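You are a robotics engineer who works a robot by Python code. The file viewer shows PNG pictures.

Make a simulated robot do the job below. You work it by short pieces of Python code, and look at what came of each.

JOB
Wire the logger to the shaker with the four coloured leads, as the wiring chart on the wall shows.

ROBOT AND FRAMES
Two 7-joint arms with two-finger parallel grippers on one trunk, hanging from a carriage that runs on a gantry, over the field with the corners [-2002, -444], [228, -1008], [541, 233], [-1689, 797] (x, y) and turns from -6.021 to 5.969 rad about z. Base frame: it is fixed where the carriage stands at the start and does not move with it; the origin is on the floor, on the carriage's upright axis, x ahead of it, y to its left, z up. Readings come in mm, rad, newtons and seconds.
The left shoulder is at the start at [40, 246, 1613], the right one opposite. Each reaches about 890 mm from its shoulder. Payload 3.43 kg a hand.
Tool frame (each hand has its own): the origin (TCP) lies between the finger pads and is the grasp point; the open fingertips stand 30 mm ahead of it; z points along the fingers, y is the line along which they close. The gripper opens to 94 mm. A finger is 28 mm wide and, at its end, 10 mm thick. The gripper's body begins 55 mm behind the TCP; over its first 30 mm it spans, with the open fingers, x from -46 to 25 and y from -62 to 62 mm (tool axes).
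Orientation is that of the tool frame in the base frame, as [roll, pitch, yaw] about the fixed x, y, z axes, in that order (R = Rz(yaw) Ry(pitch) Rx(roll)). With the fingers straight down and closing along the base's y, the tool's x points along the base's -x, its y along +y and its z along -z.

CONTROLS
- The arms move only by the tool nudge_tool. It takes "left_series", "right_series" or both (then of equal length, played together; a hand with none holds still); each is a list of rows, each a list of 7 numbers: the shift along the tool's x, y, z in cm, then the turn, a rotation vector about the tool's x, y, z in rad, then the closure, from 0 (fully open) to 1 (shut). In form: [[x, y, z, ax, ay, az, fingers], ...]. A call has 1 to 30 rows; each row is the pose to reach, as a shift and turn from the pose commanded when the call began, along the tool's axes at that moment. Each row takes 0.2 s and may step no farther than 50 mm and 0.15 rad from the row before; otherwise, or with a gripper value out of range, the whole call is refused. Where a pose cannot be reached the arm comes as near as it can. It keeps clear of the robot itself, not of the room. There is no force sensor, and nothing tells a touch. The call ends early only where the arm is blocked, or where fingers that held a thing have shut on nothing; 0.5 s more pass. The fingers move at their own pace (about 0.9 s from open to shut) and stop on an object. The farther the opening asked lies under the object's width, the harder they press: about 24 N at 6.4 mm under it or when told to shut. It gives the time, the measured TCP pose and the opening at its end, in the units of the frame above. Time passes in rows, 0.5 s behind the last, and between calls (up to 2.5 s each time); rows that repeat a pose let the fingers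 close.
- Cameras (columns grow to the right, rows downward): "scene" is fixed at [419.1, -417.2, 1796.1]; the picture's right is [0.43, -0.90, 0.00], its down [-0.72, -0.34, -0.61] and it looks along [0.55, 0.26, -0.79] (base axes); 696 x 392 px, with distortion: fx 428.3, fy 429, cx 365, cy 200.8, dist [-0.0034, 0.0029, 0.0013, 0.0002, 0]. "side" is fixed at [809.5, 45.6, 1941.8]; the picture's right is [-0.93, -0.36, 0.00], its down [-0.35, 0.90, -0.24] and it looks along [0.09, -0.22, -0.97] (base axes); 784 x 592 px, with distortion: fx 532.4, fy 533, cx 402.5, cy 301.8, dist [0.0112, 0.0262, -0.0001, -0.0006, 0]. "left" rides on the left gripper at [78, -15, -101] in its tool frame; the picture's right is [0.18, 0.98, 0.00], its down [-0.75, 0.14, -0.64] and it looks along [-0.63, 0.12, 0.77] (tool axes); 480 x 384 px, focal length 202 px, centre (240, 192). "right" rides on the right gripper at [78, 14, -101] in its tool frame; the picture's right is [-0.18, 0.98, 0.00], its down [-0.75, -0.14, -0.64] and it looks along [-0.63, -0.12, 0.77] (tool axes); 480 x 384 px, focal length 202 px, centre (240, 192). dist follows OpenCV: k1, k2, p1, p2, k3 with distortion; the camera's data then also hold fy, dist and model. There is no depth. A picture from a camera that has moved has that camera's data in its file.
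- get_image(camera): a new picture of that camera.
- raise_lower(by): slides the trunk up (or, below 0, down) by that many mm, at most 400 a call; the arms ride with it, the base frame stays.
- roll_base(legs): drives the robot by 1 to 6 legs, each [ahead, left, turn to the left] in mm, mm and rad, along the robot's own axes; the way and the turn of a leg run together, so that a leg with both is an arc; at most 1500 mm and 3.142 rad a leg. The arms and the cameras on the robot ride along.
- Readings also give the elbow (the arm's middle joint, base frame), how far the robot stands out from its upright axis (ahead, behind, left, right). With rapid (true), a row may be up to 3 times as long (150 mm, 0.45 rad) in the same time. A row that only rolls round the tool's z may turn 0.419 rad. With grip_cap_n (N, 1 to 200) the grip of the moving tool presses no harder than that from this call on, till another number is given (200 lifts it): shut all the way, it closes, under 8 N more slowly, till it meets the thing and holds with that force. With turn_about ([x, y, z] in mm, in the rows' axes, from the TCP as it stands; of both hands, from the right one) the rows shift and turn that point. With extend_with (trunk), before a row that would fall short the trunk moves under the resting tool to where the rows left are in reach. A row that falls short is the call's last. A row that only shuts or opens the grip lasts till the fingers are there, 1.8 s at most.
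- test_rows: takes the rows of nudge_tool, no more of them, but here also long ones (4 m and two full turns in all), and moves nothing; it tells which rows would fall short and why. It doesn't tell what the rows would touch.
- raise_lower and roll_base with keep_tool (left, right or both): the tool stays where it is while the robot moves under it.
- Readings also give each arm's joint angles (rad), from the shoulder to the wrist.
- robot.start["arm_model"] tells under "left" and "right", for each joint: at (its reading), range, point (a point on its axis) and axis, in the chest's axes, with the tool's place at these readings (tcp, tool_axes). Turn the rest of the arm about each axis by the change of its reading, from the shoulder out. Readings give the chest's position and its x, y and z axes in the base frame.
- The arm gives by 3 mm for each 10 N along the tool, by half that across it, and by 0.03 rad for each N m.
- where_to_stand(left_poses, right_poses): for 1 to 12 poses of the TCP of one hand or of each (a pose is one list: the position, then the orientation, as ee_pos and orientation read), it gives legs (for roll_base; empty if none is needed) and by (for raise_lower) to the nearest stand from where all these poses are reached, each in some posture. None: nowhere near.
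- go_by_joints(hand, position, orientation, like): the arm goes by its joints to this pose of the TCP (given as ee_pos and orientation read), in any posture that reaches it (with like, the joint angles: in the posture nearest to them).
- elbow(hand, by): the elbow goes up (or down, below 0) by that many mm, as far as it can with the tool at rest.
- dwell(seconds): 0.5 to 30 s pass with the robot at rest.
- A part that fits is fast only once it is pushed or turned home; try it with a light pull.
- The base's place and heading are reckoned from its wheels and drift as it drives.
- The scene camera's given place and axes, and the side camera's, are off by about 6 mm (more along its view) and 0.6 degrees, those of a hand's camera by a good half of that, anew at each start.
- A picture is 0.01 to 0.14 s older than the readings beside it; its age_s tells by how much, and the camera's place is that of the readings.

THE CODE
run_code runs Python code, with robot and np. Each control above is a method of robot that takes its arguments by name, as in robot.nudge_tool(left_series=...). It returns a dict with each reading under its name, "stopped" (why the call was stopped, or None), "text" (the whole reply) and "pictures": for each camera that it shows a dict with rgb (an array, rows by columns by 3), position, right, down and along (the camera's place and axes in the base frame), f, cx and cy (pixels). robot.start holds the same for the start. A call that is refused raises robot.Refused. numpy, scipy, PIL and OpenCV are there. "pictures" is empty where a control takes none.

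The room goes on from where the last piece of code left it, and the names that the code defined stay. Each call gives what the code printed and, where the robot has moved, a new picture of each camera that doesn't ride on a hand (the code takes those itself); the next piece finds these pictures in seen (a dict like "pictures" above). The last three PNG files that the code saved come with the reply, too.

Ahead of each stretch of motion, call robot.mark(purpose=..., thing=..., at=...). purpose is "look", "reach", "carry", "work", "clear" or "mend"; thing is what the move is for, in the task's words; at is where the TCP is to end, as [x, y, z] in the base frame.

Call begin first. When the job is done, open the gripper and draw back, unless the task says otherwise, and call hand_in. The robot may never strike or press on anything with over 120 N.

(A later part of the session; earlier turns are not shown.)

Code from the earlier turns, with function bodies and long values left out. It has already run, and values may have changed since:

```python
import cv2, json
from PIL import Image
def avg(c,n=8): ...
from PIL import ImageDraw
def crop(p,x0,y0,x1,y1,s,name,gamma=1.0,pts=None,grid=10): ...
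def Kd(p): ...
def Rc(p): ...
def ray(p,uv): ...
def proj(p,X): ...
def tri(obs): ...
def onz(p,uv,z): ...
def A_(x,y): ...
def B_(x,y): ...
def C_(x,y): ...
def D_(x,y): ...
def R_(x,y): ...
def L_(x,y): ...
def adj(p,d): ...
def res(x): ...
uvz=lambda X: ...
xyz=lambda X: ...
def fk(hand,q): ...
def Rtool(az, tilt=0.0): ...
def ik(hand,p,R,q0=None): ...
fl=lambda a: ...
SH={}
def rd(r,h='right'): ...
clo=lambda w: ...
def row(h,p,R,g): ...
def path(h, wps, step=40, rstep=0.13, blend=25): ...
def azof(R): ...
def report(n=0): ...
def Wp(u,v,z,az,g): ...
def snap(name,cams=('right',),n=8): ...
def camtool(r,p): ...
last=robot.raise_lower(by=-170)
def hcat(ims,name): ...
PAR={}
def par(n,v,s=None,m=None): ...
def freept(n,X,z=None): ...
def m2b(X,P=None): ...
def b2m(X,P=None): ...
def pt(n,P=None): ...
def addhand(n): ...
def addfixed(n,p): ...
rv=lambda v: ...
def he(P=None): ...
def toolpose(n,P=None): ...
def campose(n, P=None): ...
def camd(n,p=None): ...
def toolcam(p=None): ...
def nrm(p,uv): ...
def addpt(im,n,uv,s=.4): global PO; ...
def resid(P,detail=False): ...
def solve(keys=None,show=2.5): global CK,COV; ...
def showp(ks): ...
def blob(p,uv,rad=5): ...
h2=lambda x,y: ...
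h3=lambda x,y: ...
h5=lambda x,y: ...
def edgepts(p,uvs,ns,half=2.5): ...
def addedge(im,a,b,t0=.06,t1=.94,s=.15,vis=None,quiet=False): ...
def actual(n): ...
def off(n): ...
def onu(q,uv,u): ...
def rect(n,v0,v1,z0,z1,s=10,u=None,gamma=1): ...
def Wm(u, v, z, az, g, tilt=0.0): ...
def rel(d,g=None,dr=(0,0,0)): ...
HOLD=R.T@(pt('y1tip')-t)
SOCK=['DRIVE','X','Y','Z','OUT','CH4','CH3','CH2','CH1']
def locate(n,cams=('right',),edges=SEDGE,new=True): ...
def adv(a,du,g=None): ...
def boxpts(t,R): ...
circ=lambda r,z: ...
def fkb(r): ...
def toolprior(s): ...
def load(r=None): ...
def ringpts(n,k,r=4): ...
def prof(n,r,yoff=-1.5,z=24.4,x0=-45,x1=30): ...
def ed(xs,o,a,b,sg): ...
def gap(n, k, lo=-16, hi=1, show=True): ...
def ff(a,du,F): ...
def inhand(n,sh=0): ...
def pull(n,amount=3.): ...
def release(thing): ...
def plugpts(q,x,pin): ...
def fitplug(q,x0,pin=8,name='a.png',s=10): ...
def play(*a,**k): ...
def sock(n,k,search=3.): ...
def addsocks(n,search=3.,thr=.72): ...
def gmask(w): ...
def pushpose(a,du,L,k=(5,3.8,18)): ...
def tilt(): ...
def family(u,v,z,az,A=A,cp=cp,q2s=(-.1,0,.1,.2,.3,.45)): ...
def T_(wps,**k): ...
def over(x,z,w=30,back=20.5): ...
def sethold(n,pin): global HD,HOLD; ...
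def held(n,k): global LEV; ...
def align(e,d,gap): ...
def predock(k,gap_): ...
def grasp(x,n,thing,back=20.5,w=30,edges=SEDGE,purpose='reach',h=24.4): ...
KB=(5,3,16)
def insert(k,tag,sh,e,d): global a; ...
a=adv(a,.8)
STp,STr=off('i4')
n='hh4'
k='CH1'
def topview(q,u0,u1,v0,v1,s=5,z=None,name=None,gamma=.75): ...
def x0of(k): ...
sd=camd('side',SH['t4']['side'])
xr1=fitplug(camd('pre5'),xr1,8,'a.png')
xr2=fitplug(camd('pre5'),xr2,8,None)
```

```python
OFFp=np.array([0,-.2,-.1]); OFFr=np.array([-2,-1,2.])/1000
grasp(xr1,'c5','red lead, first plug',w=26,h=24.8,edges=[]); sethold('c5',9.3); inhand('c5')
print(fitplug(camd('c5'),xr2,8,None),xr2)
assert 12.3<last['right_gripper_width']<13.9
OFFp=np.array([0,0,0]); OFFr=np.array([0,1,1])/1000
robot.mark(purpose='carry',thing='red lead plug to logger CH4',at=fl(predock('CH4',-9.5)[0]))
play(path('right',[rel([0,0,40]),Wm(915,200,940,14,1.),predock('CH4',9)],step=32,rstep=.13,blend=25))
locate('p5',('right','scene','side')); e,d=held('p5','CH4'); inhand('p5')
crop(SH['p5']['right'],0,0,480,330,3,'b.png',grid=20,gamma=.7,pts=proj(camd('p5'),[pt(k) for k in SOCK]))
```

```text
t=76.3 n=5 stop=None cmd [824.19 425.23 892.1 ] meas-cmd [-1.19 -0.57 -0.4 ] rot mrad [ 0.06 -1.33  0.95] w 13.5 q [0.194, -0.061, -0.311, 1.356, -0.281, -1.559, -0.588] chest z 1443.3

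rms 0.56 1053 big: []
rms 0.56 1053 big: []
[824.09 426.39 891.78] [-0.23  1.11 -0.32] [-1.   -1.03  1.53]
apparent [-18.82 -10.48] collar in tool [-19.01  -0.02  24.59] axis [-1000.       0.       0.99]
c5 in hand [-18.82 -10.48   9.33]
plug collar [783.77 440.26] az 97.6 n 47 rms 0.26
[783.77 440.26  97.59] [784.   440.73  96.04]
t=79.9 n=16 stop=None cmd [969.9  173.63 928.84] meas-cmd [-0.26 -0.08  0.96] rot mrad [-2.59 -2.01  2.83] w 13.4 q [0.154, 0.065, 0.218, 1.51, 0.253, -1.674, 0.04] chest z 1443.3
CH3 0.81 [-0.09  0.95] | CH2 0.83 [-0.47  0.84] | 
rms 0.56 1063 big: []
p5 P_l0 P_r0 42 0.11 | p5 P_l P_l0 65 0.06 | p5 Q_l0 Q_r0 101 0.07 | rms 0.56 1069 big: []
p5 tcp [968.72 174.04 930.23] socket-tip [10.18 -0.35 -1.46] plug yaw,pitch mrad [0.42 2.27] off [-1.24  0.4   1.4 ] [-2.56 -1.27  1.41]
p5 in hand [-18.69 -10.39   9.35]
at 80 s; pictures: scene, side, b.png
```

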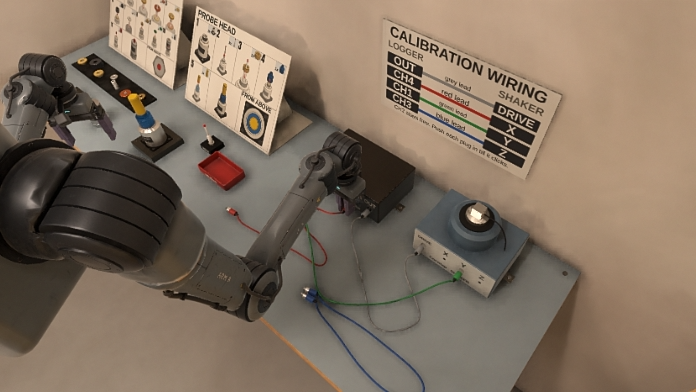

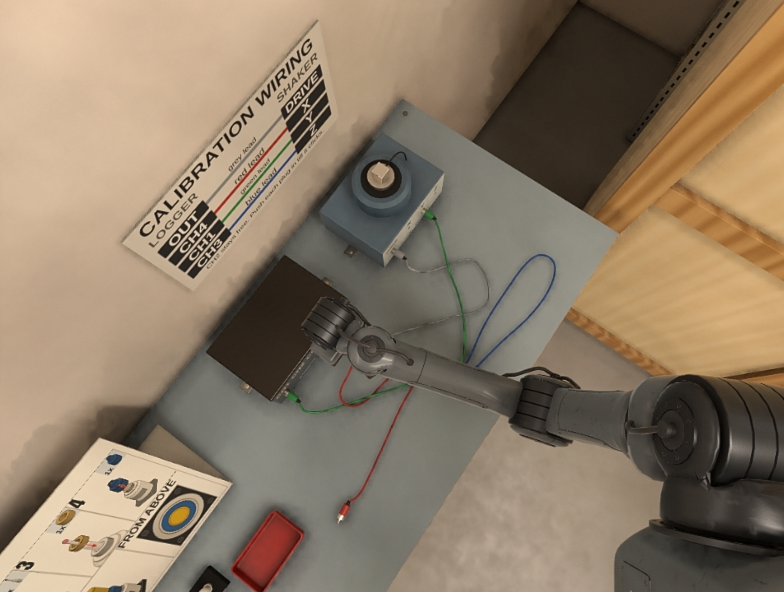

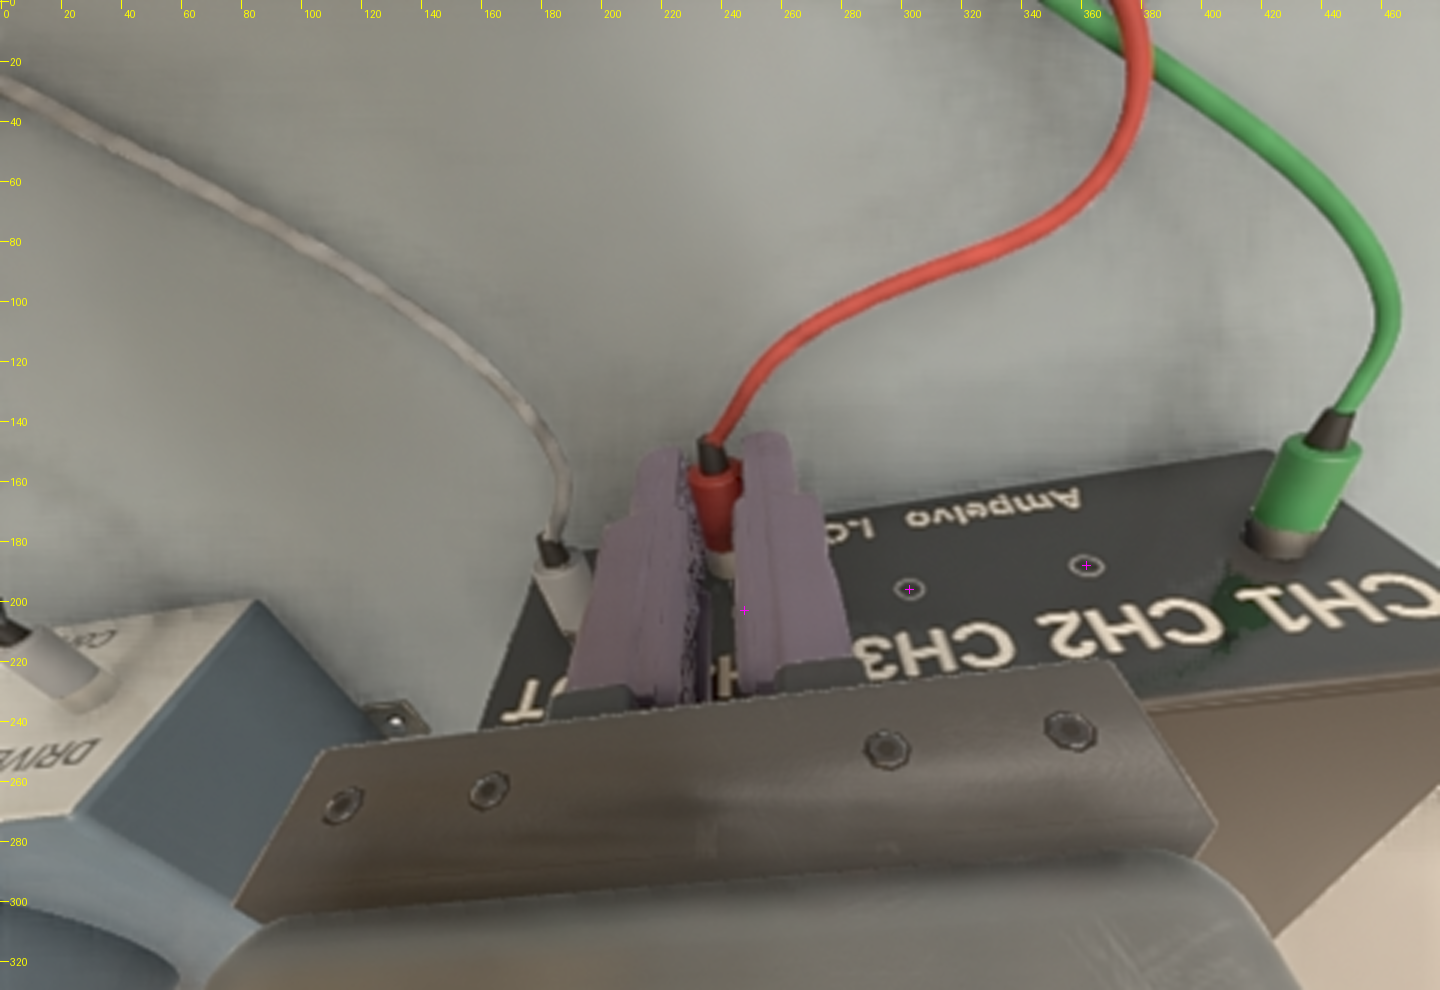

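```python
def insert(k,tag,sh,e,d):
    global a,STp,STr
    a=align(e*[1,1,.7],d,0)
    play([pushpose(a,-1,0),pushpose(a,3.2,0)]); load()
    locate('i'+tag); e,d=held('i'+tag,k); inhand('i'+tag,sh); gap('i'+tag,k)
    STp=(STp+off('i'+tag)[0])/2; STr=(STr+off('i'+tag)[1])/2
    if tilt()<.5 and e[0]<-1.8:
        a=adv(a,(3.2+e[0])*.7)
        play([pushpose(a,*v,KB) for v in[(5,.4),(7.5,.8),(9.9,1.),(9.9,1.4)]]); load()
        n='hh'+tag; locate(n); e,d=held(n,k); inhand(n,sh); gap(n,k)
        hcat([crop(SH[m]['right'],210,135,270,235,8,None,gamma=.6,pts=ringpts(m,k,r)) for m,r in(('q'+tag,3.9),('i'+tag,3.9),(n,7))],'c.png')
    else: print('NOT FREE'); crop(SH['i'+tag]['right'],210,135,270,235,10,'c.png',gamma=.6,pts=ringpts('i'+tag,k,3.9))
def dock(k,tag,sh,e,d,thing):
    global STp,STr
    robot.mark(purpose='work',thing=thing,at=fl(predock(k,-9.5)[0]))
    e=e*[1,.7,.6]; e[0]+=.6*off('p'+tag)[0][0]
    play(path('right',[align(e,d*[1,.5,.5],2.3)],step=10))
    locate('q'+tag); e,d=held('q'+tag,k); STp,STr=off('q'+tag)
    assert abs(e[1:]).max()<1.6
    insert(k,tag,sh,e,d)
dock('CH4','5',1,e,d,'push red plug home in logger CH4')
```

```text
t=80.6 n=2 stop=None cmd [977.07 173.39 927.99] meas-cmd [ 0.43  0.08 -0.99] rot mrad [-2.59 -3.15  3.94] w 13.4 q [0.176, 0.068, 0.225, 1.473, 0.248, -1.662, 0.035] chest z 1443.3
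CH3 0.78 [-0.52  0.21] | CH2 0.81 [-0.82  0.11] | 
rms 0.56 1079 big: []
q5 P_l0 P_r0 45 0.12 | q5 P_l P_l0 68 0.06 | q5 Q_l0 Q_r0 99 0.07 | rms 0.55 1085 big: []
q5 tcp [976.87 174.25 928.07] socket-tip [ 2.05 -0.6   0.73] plug yaw,pitch mrad [2.27 1.32] off [-0.25  0.86  0.08] [-3.06 -1.46  3.37]
t=81.3 n=2 stop=None cmd [982.35 172.82 928.54] meas-cmd [-1.58  1.17  0.06] rot mrad [-1.59 -2.47  5.07] w 13.4 q [0.192, 0.072, 0.23, 1.459, 0.244, -1.663, 0.031] chest z 1443.4
chest shift [-0.42  1.24  0.2 ] tilt mrad [0.51 0.03]
CH3 0.85 [0.25 0.23] | CH2 0.8 [0.06 0.18] | 
rms 0.55 1095 big: []
i5 P_l0 P_r0 44 0.14 | i5 P_l P_l0 68 0.07 | i5 Q_l0 Q_r0 93 0.08 | rms 0.55 1101 big: []
i5 tcp [981.24 173.55 929.59] socket-tip [-2.28  0.05 -0.75] plug yaw,pitch mrad [ 2.94 -0.28] off [-1.16  0.73  1.05] [-2.04 -1.18  5.18]
i5 in hand [-18.77 -10.26   9.48]
i5 CH4 edges [(-46.6, -8), (-45.5, -7), (-42.05, -4), (-40.25, -2), (-37.2, 15), (-34.4, -10), (-15.05, 14), (-6.3, -15)]
NOT FREE
at 81 s; pictures: scene, side, c.png
```

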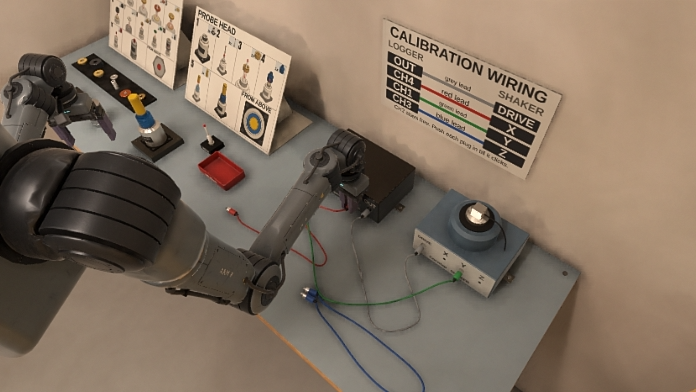

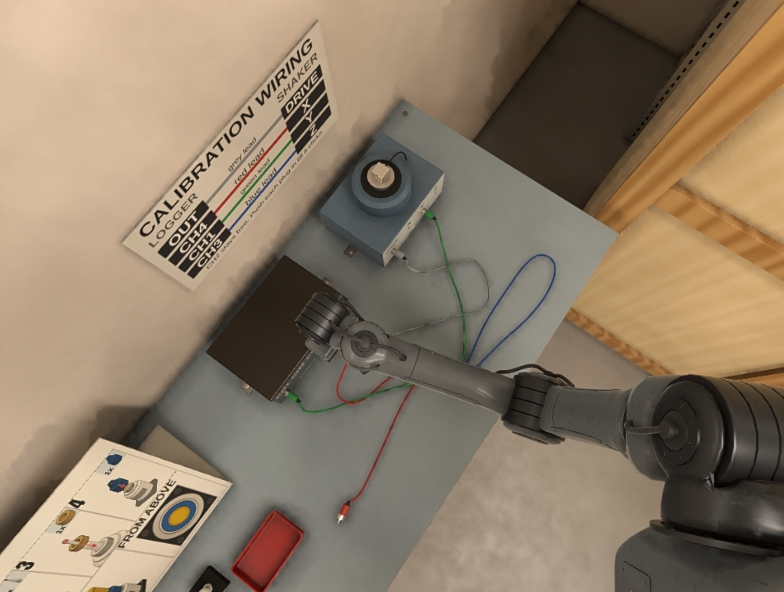

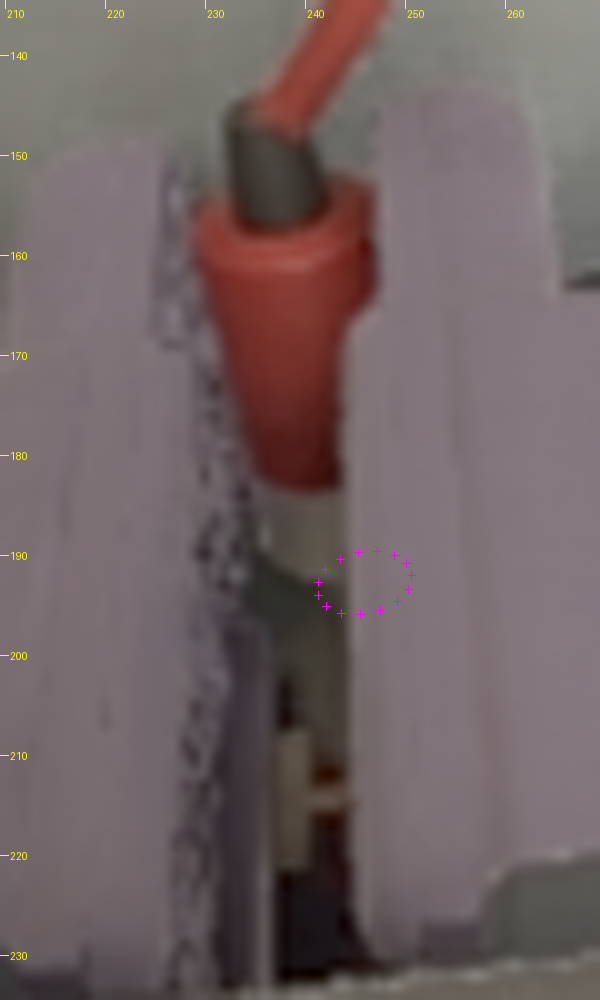

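```python
k='CH4'
play([pushpose(a,5.5,.25,KB)]); load(); locate('j5'); e,d=held('j5',k); inhand('j5',1); gap('j5',k)
if e[0]<-3.3:
    play([pushpose(a,*v,KB) for v in[(7.5,.7),(10.1,1.),(10.1,1.4)]]); load()
    n='hh5'; locate(n); e,d=held(n,k); inhand(n,1); gap(n,k)
    hcat([crop(SH[m]['right'],210,135,270,235,8,None,gamma=.6,pts=ringpts(m,k,7)) for m in('j5',n)],'c.png')
```

```text
t=81.8 n=1 stop=None cmd [985.9  172.82 929.29] meas-cmd [-3.07  1.18  0.71] rot mrad [-2.6   5.54  3.07] w 13.4 q [0.201, 0.075, 0.229, 1.447, 0.244, -1.667, 0.033] chest z 1443.5
chest shift [-1.04 -0.37  0.3 ] tilt mrad [0.78 0.2 ]
CH3 0.82 [-0.11  0.36] | CH2 0.81 [-0.26  0.42] | 
rms 0.55 1111 big: []
j5 P_l0 P_r0 43 0.12 | j5 P_l P_l0 68 0.07 | j5 Q_l0 Q_r0 99 0.09 | rms 0.55 1117 big: []
j5 tcp [983.01 173.61 929.75] socket-tip [-3.94  0.07 -0.78] plug yaw,pitch mrad [ 1.72 -4.75] off [-2.94  0.78  0.46] [-3.48  7.29  3.96]
j5 in hand [-19.75 -10.23   9.47]
j5 CH4 edges [(-44.85, -7), (-43.45, -7), (-38.55, -2), (-35.35, 16), (-32.6, -10), (-13.25, 13), (-4.25, -11)]
t=82.7 n=3 stop=None cmd [996.25 172.82 932.74] meas-cmd [-7.96  1.22 -4.04] rot mrad [-0.66 23.93  6.07] w 13.4 q [0.22, 0.077, 0.239, 1.428, 0.239, -1.662, 0.024] chest z 1443.3
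chest shift [-1.97  0.84  0.1 ] tilt mrad [ 2.11 -0.19]
CH3 0.82 [0.32 0.37] | CH2 0.82 [0.   0.31] | 
rms 0.55 1127 big: []
hh5 P_l0 P_r0 37 0.08 | hh5 P_l P_l0 68 0.05 | hh5 Q_l0 Q_r0 92 0.09 | rms 0.55 1133 big: []
hh5 tcp [988.23 173.47 929.82] socket-tip [-9.17  0.04 -0.86] plug yaw,pitch mrad [ 4.24 -4.31] off [-8.08  0.65 -2.92] [ 0.47 25.26  6.48]
hh5 in hand [-15.79 -10.22   9.46]
hh5 CH4 edges [(-58.6, -4), (-39.7, -7), (-38.25, -6), (-33.35, 0), (-30.1, 17), (-27.3, -10), (-8.0, 13)]
at 83 s; pictures: scene, side, c.png
```

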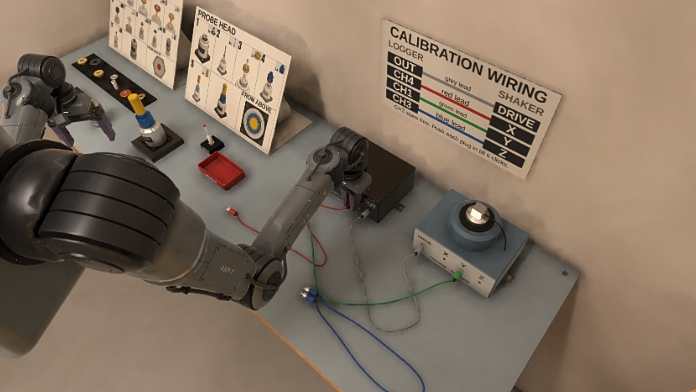

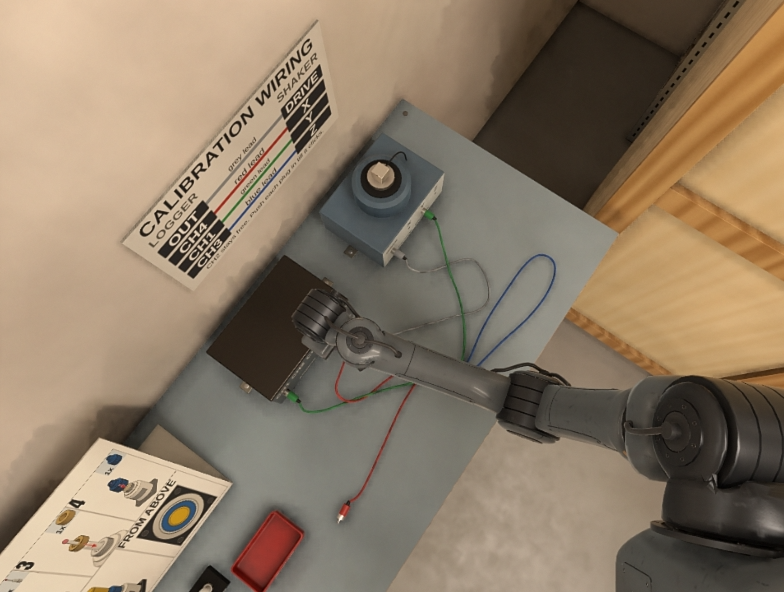

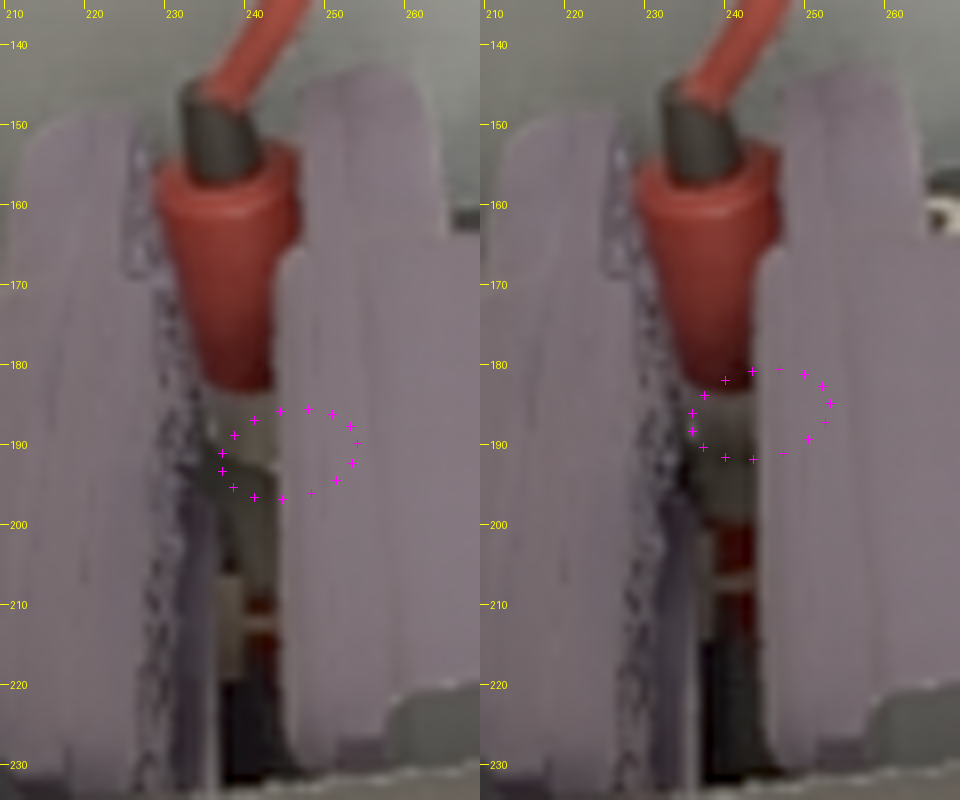

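```python
def check(k,tag,sh,thing):
    robot.mark(purpose='work',thing='light pull on the '+thing,at=fl(predock(k,-7)[0]))
    e0,_=held('hh'+tag,k)
    pull('hh'+tag); locate('t'+tag,('right','scene','side')); e,d=held('t'+tag,k); gap('t'+tag,k); inhand('t'+tag,sh)
    assert abs(e[0]-e0[0])<.25 and tilt()<-.35
STp=np.array([-.3,.8,.4]); STr=np.array([-2,-1,3.])
check('CH4','5',1,'red plug in CH4')
release('red plug in CH4'); SOCK.remove('CH4')
TILT=4.; OFFp=np.array([0,0.3,-.1]); OFFr=np.array([-2,-1,2.])/1000; xr2=np.array([783.9,440.5,97])
robot.mark(purpose='reach',thing='red lead, second plug',at=fl(over(xr2,892)[0]))
play(path('right',[rel([-3,0,21]),over(xr2,925,28)],step=40,rstep=.145,blend=11))
locate('pre6',('right','scene','side'),edges=[]); print(actual('pre6')[0],*off('pre6'))
xr2=fitplug(camd('pre6'),xr2,8,'a.png')
```

```text
hh5 tcp [988.23 173.47 929.82] socket-tip [-9.17  0.04 -0.86] plug yaw,pitch mrad [ 4.24 -4.31] off [-8.08  0.65 -2.92] [ 0.47 25.26  6.48]
t=83.6 n=3 stop=None cmd [985.48 172.82 928.22] meas-cmd [2.72 1.19 0.48] rot mrad [ 1.62 -9.92  4.07] w 13.4 q [0.208, 0.073, 0.237, 1.436, 0.241, -1.66, 0.028] chest z 1443.1
chest shift [ 1.02  1.29 -0.1 ] tilt mrad [-0.9  -0.12]
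CH3 0.82 [ 0.64 -0.43] | CH2 0.81 [ 0.47 -0.43] | 
rms 0.55 1143 big: []
t5 P_l0 P_r0 40 0.1 | t5 P_l P_l0 69 0.06 | t5 Q_l0 Q_r0 91 0.11 | rms 0.55 1149 big: []
t5 tcp [988.12 173.53 929.81] socket-tip [-9.11  0.06 -0.91] plug yaw,pitch mrad [ 1.57 -2.25] off [2.59 0.71 1.59] [ 0.42 -9.66  3.8 ]
t5 CH4 edges [(-58.6, -5), (-39.7, -7), (-38.2, -6), (-33.35, -1), (-30.2, 15), (-27.35, -9), (-8.05, 14)]
t5 in hand [-16.65 -10.22   9.37]
t=84.5 n=1 stop=None cmd [986.98 172.82 928.82] meas-cmd [ 0.42 -0.14  1.78] rot mrad [-0.38  2.08  4.08] w 30.3 q [0.213, 0.073, 0.243, 1.433, 0.239, -1.67, 0.024] chest z 1442.7
t=87.8 n=14 stop=None cmd [786.49 418.09 925.1 ] meas-cmd [1.82 1.81 0.8 ] rot mrad [-1.5   4.68  4.45] w 27.2 q [0.058, -0.098, -0.269, 1.588, -0.323, -1.634, -0.583] chest z 1442.7

rms 0.54 1155 big: []
rms 0.54 1155 big: []
[788.29 419.85 925.61] [1.69 1.69 0.51] [-1.99  4.06  5.14]
plug collar [784.03 440.34] az 95.4 n 43 rms 0.35
at 88 s; pictures: scene, side, a.png
```

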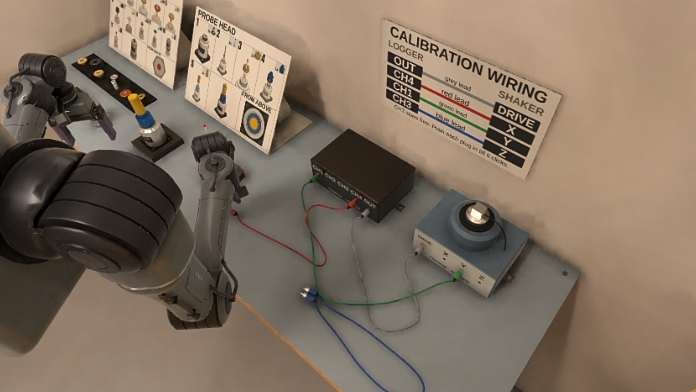

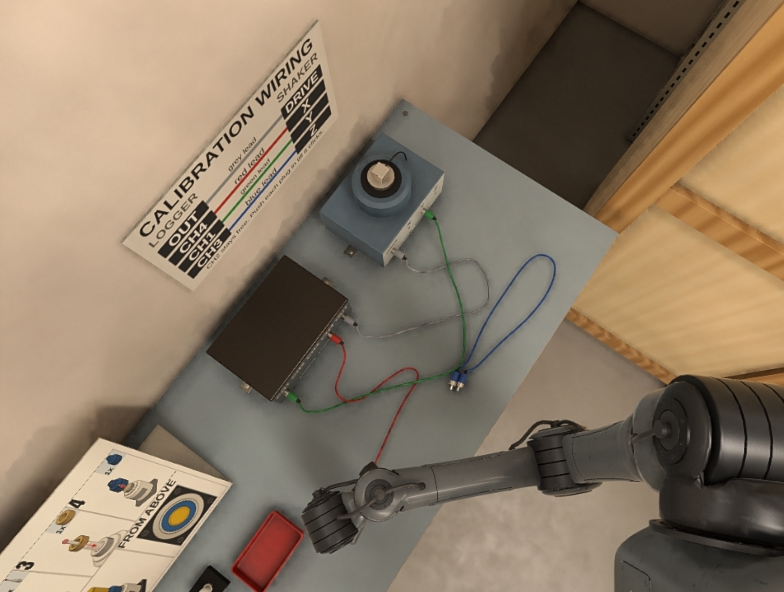

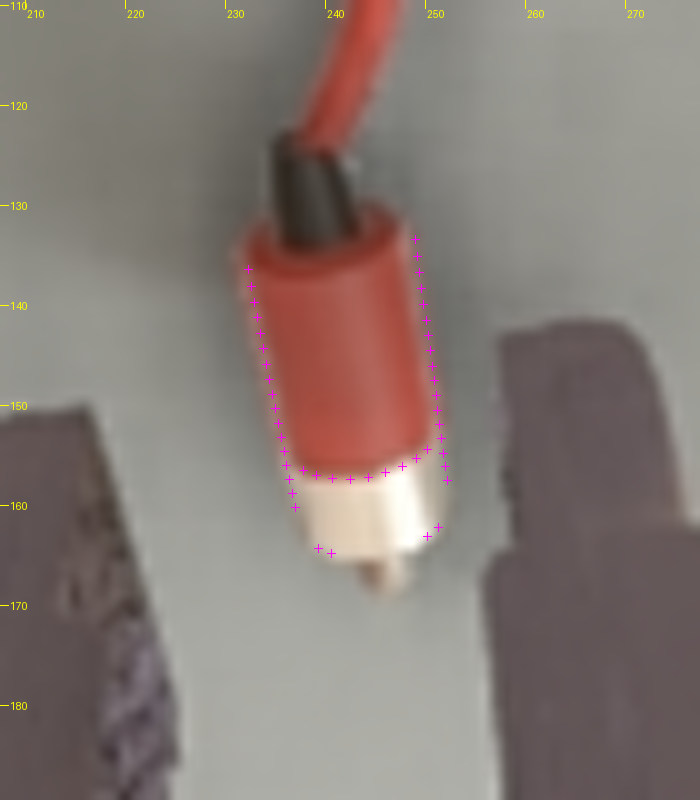

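```python
xr2[2]=96.5; OFFp=np.array([.8,1.3,.2]); OFFr=np.array([-1.5,1,3.])/1000
grasp(xr2,'c6','red lead, second plug',w=28,h=24.9,edges=[]); sethold('c6',9.3); inhand('c6',1.5)
assert 12.3<last['right_gripper_width']<13.9
OFFp=np.array([0,.8,.3]); OFFr=np.array([0,1,3])/1000
robot.mark(purpose='carry',thing='red lead plug to shaker X',at=fl(predock('X',-9.5)[0]))
play(path('right',[rel([0,0,48]),Wm(905,-80,948,10,1.,4),predock('X',9)],step=38,rstep=.13,blend=28))
locate('p6',('right','scene','side')); e,d=held('p6','X'); inhand('p6',1.5)
crop(SH['p6']['right'],0,0,480,330,3,'b.png',grid=20,gamma=.7,pts=proj(camd('p6'),[pt(k) for k in 'XZ']))
```

```text
t=89.6 n=5 stop=None cmd [785.62 416.91 891.9 ] meas-cmd [-1.65  0.15  0.7 ] rot mrad [ 1.84 -0.22  2.67] w 12.7 q [0.054, -0.063, -0.3, 1.513, -0.307, -1.531, -0.559] chest z 1442.7

rms 0.54 1161 big: []
rms 0.54 1161 big: []
[784.47 416.8  892.3 ] [-1.27 -0.18  0.4 ] [ 2.56 -0.48  3.66]
apparent [-20.13 -12.6 ] collar in tool [-22.59  -0.3   26.84] axis [-997.29    0.     73.61]
c6 in hand [-20.13 -12.6    6.02]
t=93.7 n=18 stop=None cmd [ 964.73 -103.24  928.88] meas-cmd [1.09 1.14 2.52] rot mrad [-2.59 -1.32  3.64] w 12.7 q [0.129, 0.127, 0.906, 1.492, 0.112, -1.599, -0.506] chest z 1442.7
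Z 0.98 [0.44 0.29] | 
rms 0.54 1169 big: []
p6 P_l0 P_r0 59 0.2 | p6 P_r P_r0 54 0.12 | p6 P_l P_l0 56 0.11 | rms 0.54 1175 big: []
p6 tcp [ 965.7  -102.29  930.78] socket-tip [ 7.93 -0.01 -1.68] plug yaw,pitch mrad [-1.99  2.6 ] off [1.   0.95 1.89] [-2.64 -1.6   1.  ]
p6 in hand [-20.13 -12.59   5.98]
at 94 s; pictures: scene, side, b.png
```

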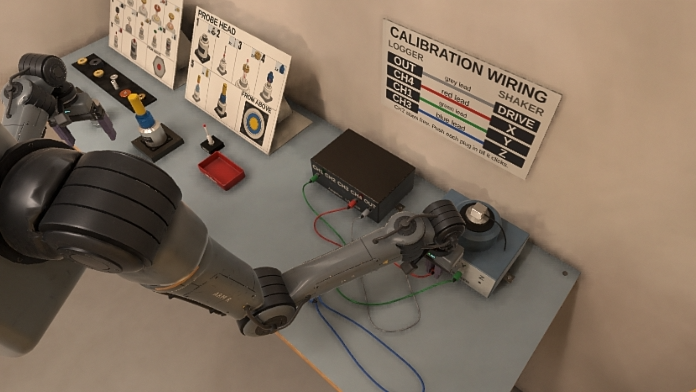

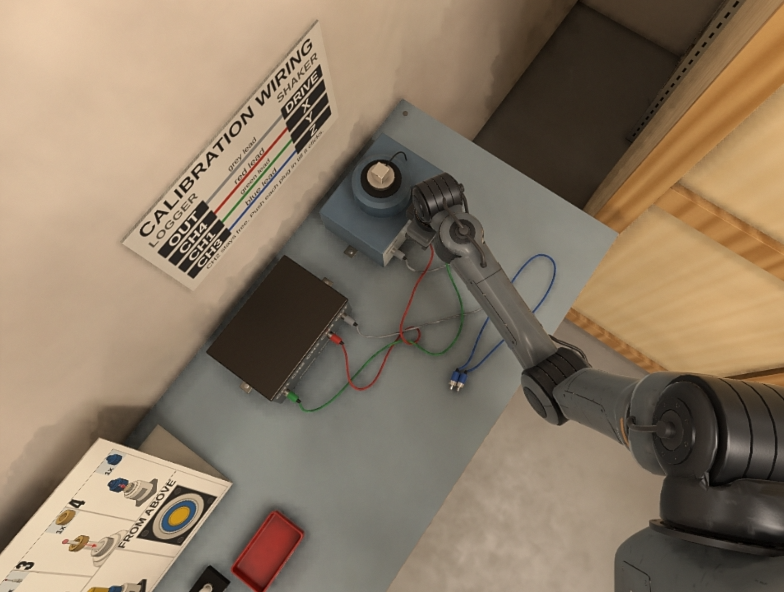

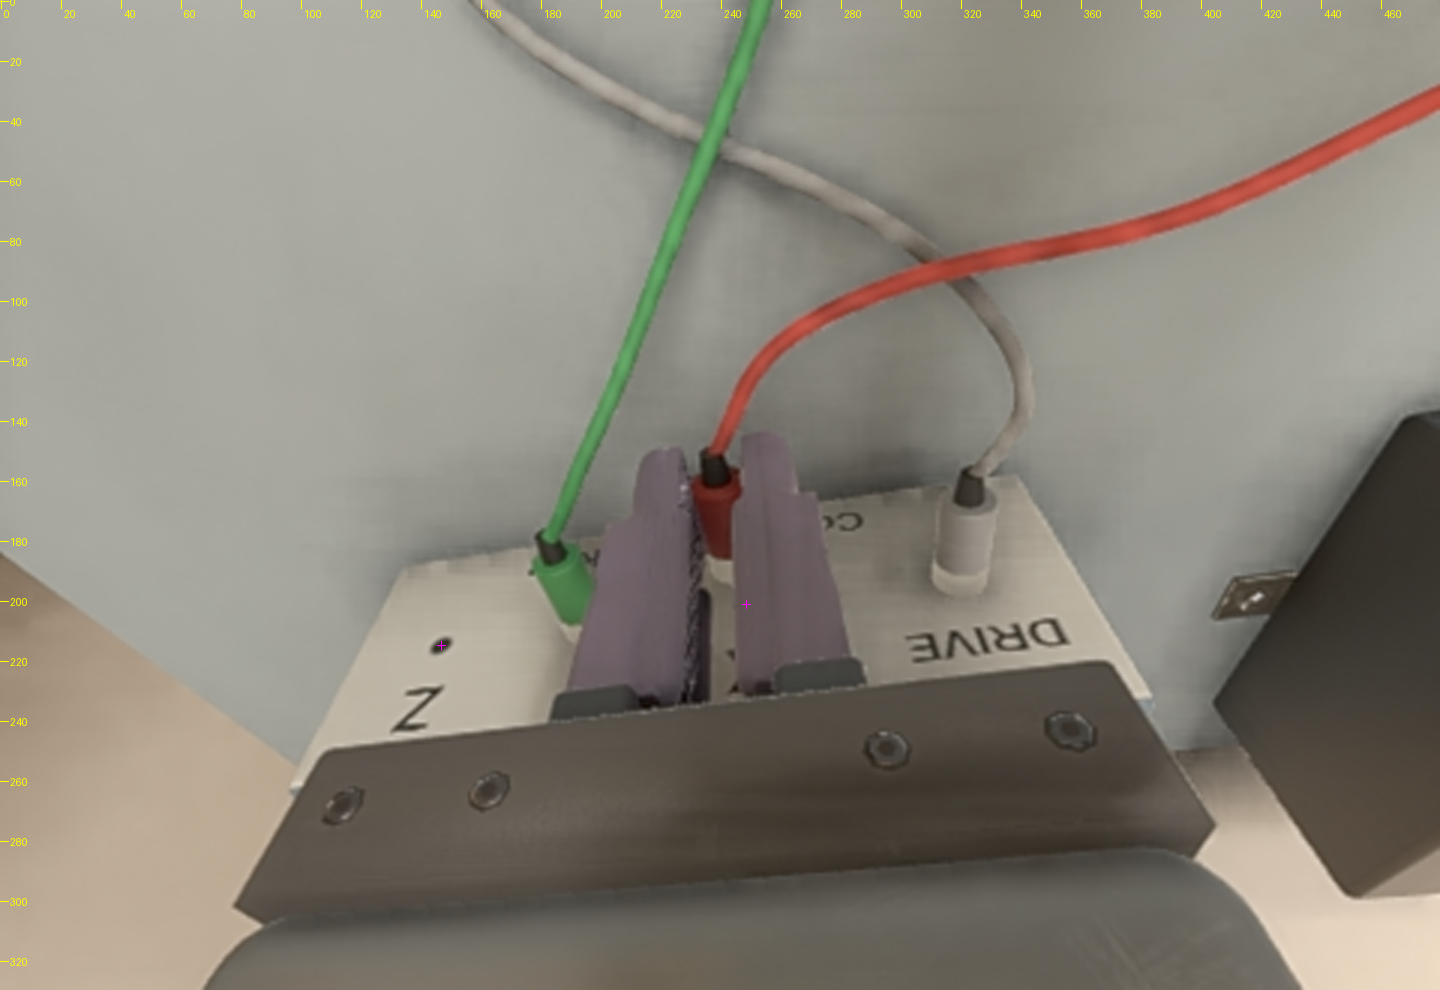

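```python
HOLD+=np.array([-.3,0,.4]); e,d=held('p6','X')
dock('X','6',0,e,d,'push red plug home in shaker X')
```

```text
p6 tcp [ 965.7  -102.29  930.78] socket-tip [ 7.6  -0.01 -1.31] plug yaw,pitch mrad [-1.99  2.6 ] off [1.   0.95 1.89] [-2.64 -1.6   1.  ]
t=94.3 n=2 stop=None cmd [ 970.67 -103.27  928.14] meas-cmd [-0.02  0.84  0.06] rot mrad [-2.58 -2.62  3.15] w 12.7 q [0.14, 0.138, 0.902, 1.468, 0.112, -1.59, -0.504] chest z 1442.7
Z 0.97 [0.45 0.46] | 
rms 0.54 1183 big: []
q6 P_l0 P_r0 60 0.13 | q6 P_r P_r0 57 0.12 | q6 P_l P_l0 58 0.1 | rms 0.54 1189 big: []
q6 tcp [ 970.59 -102.44  928.34] socket-tip [2.71 0.08 1.12] plug yaw,pitch mrad [-0.32  2.81] off [-0.05  0.82  0.2 ] [-2.6  -3.11  2.18]
t=95.0 n=2 stop=None cmd [ 976.65 -103.19  929.02] meas-cmd [-0.43  0.31  2.08] rot mrad [ 4.59 -0.43  4.51] w 12.7 q [0.157, 0.152, 0.904, 1.443, 0.108, -1.595, -0.506] chest z 1442.8
chest shift [-0.17  0.68 -0.4 ] tilt mrad [ 0.24 -0.14]
Z 0.98 [0.37 0.75] | 
rms 0.54 1197 big: []
i6 P_l0 P_r0 60 0.15 | i6 P_r P_r0 58 0.12 | i6 P_l P_l0 56 0.1 | rms 0.54 1203 big: []
i6 tcp [ 976.25 -102.75  929.71] socket-tip [-2.82  0.15 -0.06] plug yaw,pitch mrad [ 0.8  -2.51] off [-0.37  0.43  0.68] [ 5.65 -0.6   3.13]
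i6 in hand [-20.36 -12.59   5.98]
i6 X edges [(-48.05, -13), (-45.7, -8), (-42.0, -10), (-38.05, 12), (-34.8, -7), (-15.3, 39), (-13.5, -4), (-6.85, -24), (-2.95, 5)]
t=96.1 n=4 stop=None cmd [ 990.62 -103.19  933.22] meas-cmd [-6.   -0.25 -2.32] rot mrad [ 4.58 20.96  0.56] w 12.7 q [0.175, 0.173, 0.888, 1.412, 0.112, -1.587, -0.494] chest z 1443.5
chest shift [-2.09  0.09  0.3 ] tilt mrad [2.06 0.01]
Z 0.97 [0.59 1.34] | 
rms 0.54 1211 big: []
hh6 P_l0 P_r0 66 0.12 | hh6 P_r P_r0 55 0.09 | hh6 P_l P_r 8 0.1 | hh6 P_l P_l0 57 0.11 | rms 0.54 1219 big: []
hh6 tcp [ 983.97 -102.53  929.74] socket-tip [-10.56   0.11  -0.13] plug yaw,pitch mrad [-2.97 -1.58] off [-6.62  0.65 -3.48] [ 3.53 20.86 -0.59]
hh6 in hand [-20.07 -12.59   5.98]
hh6 X edges [(-40.2, -8), (-38.0, -6), (-34.3, -8), (-30.4, 11), (-27.25, -8), (-7.55, 41), (-5.75, -5), (0.65, -27)]
at 96 s; pictures: scene, side, c.png
```

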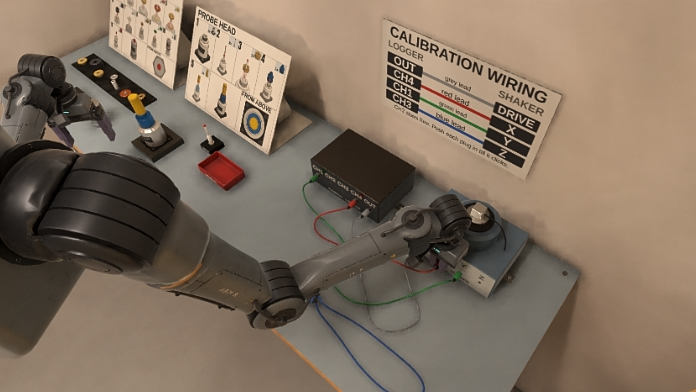

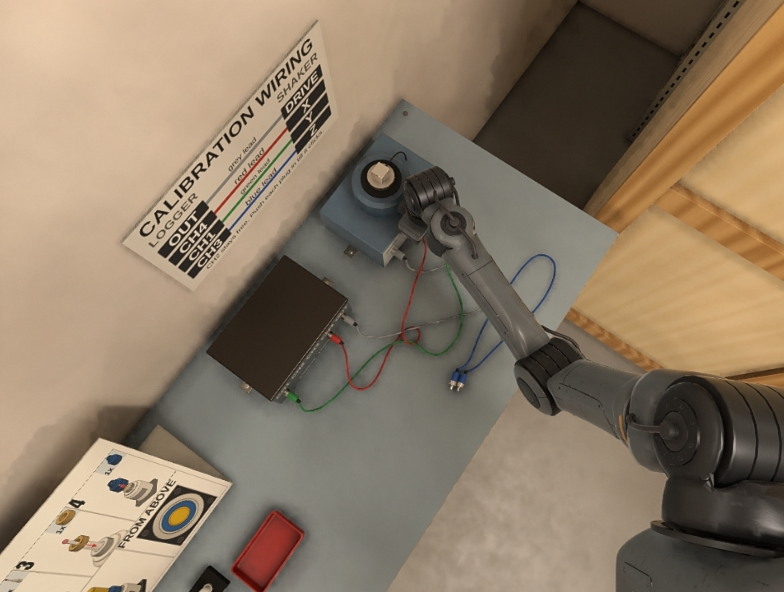

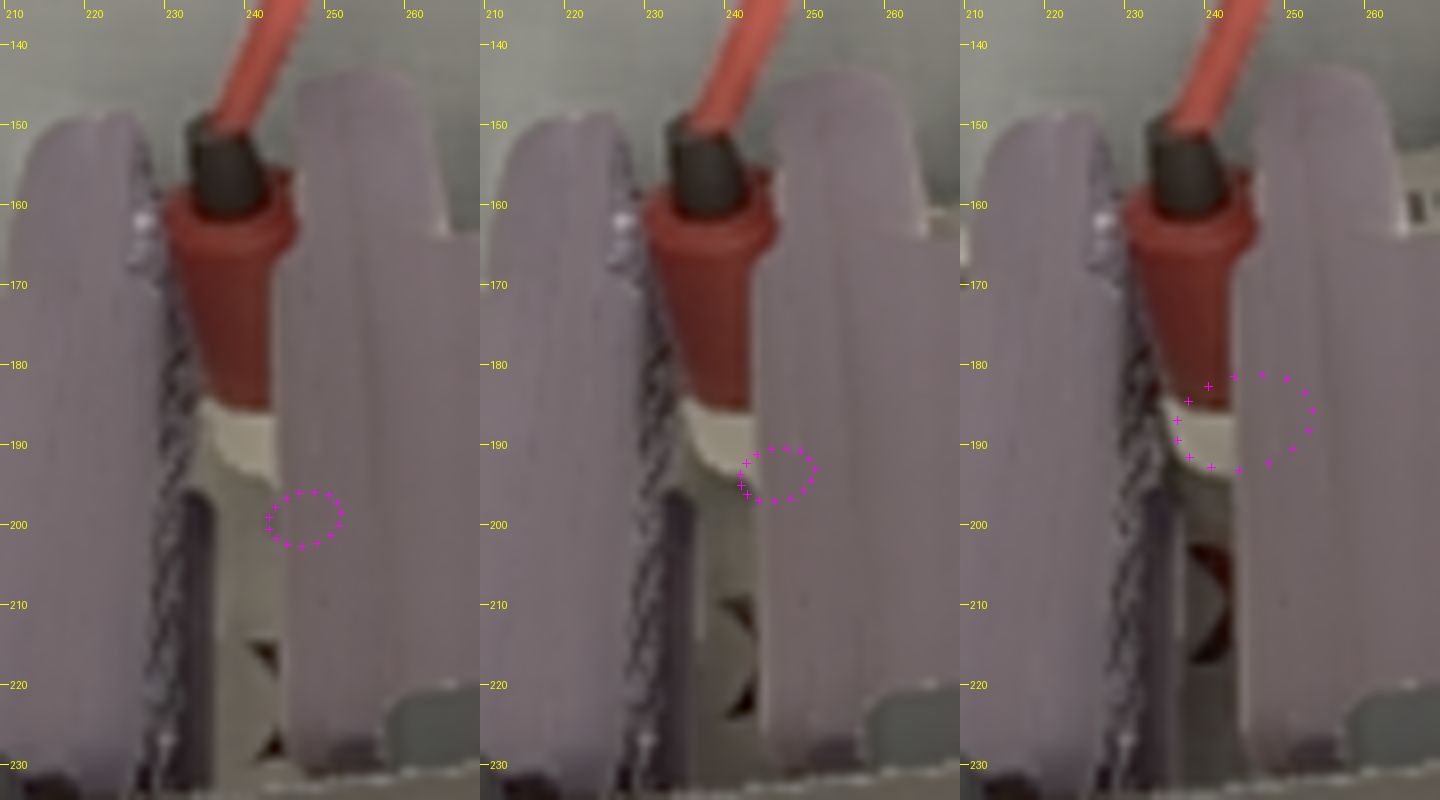

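```python
check('X','6',0,'red plug in X'); gap('t3','Y')
hcat([topview(camd('side',SH['t6']['side']),700,800,10,140,s=9)],'a.png')
topview(camd('side',SH['t6']['side']),630,1030,-330,360,s=2,name='b.png')
```

```text
hh6 tcp [ 983.97 -102.53  929.74] socket-tip [-10.56   0.11  -0.13] plug yaw,pitch mrad [-2.97 -1.58] off [-6.62  0.65 -3.48] [ 3.53 20.86 -0.59]
t=96.9 n=3 stop=None cmd [ 981.21 -103.19  928.1 ] meas-cmd [ 3.53 -0.32  2.9 ] rot mrad [ 0.61 -2.35  2.22] w 12.7 q [0.168, 0.171, 0.888, 1.415, 0.112, -1.592, -0.496] chest z 1443.7
chest shift [0.12 1.16 0.5 ] tilt mrad [-0.46 -0.22]
Z 0.98 [0.22 1.  ] | 
rms 0.54 1227 big: []
t6 P_l0 P_r0 68 0.14 | t6 P_r P_r0 56 0.09 | t6 P_l P_r 9 0.09 | t6 P_l P_l0 54 0.08 | rms 0.54 1235 big: []
t6 tcp [ 984.12 -102.62  929.92] socket-tip [-10.56   0.13  -0.11] plug yaw,pitch mrad [ 0.16 -7.45] off [2.94 0.57 1.82] [ 2.01 -2.58  2.48]
t6 X edges [(-40.1, -11), (-37.8, -7), (-33.85, -8), (-30.1, 11), (-26.95, -8), (-7.4, 38), (-5.6, -5), (0.75, -25)]
t6 in hand [-20.07 -12.6    6.  ]
t3 Y edges [(-57.55, -4), (-40.7, -7), (-34.95, -13), (-31.4, 10), (-28.35, -11), (-8.55, 35), (0.3, -34)]
at 97 s; pictures: scene, side, a.png, b.png
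```

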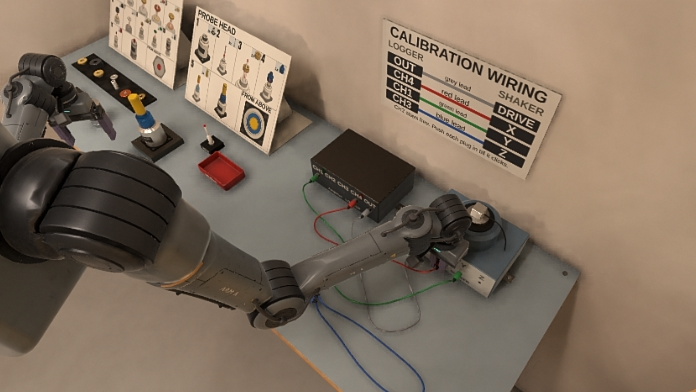

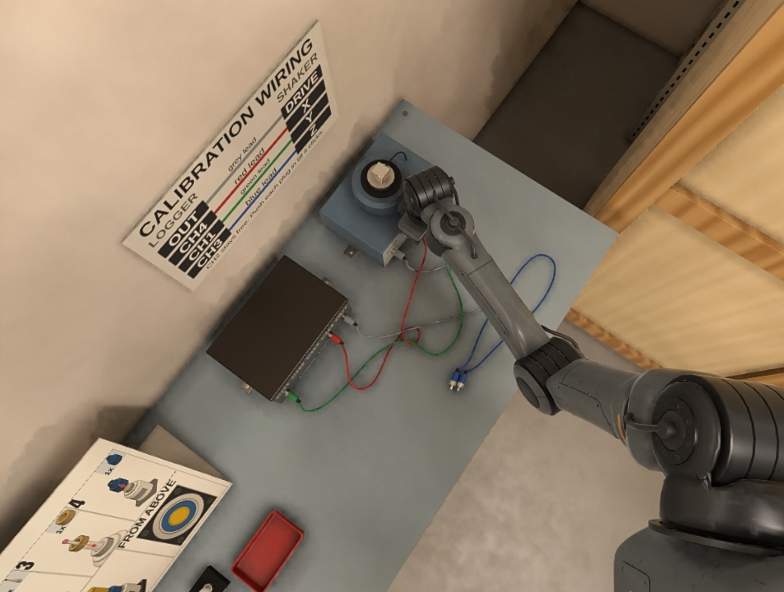

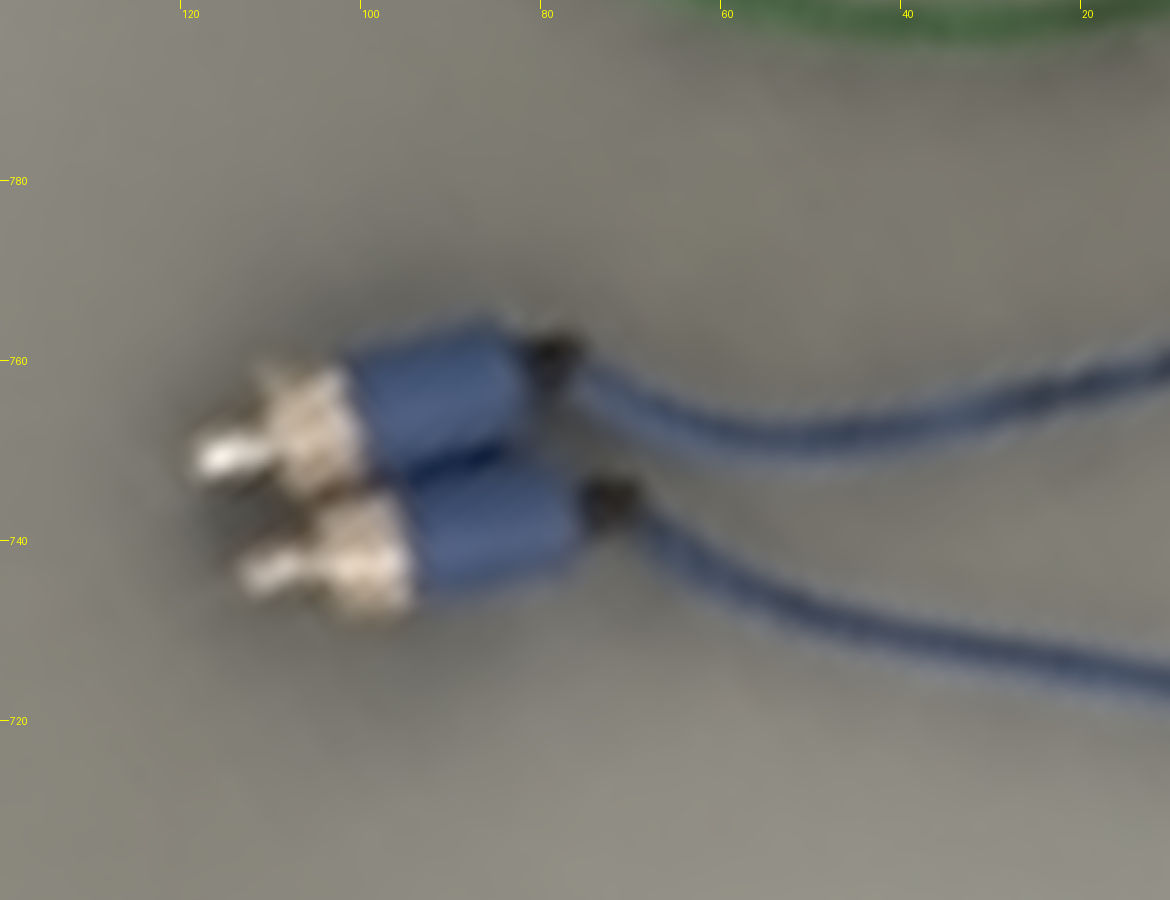

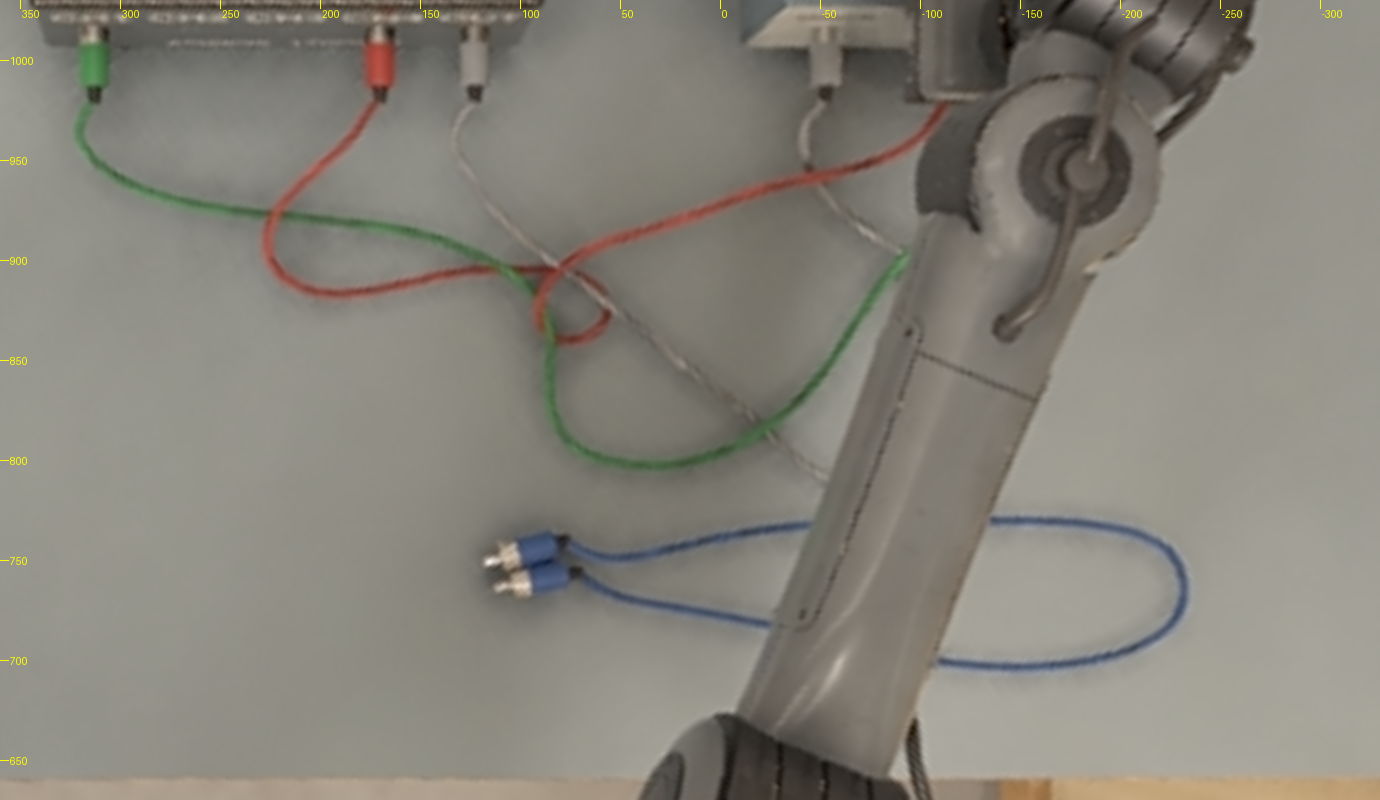

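```python
release('red plug in X'); SOCK.remove('X')
TILT=0.; OFFp=np.array([0.3,0.5,.3]); OFFr=np.array([0,-1,2.])/1000
robot.mark(purpose='reach',thing='blue lead, cable behind the near plug',at=fl(m2b([726.5,24,891])))
W1=[rel([-3,0,22]),Wm(900,-62,950,26,clo(24),2),Wm(726.5,24,918,80,clo(15))]
T_(W1+[Wm(726.5,24,891,80,clo(15)),Wm(708,-26,894,80,clo(15)),Wm(715,-15,915,80,clo(15)),Wm(756,89,915,106,clo(15)),Wm(756,89,892,106,clo(15))],step=45)
```

```text
t=97.7 n=1 stop=None cmd [ 982.71 -103.19  928.7 ] meas-cmd [-0.25 -2.34  1.2 ] rot mrad [ 2.6  -4.35  1.35] w 29.9 q [0.169, 0.171, 0.892, 1.41, 0.11, -1.588, -0.497] chest z 1442.3
right hand would fall short: row 12, 13 (row 12: the arm would meet the robot's body; short by 10.0 mm and 0.017 rad; another posture of the arm reaches the last pose; with extend_with the robot looks for a place from which the rows are in reach)
at 98 s; pictures: scene, side
```

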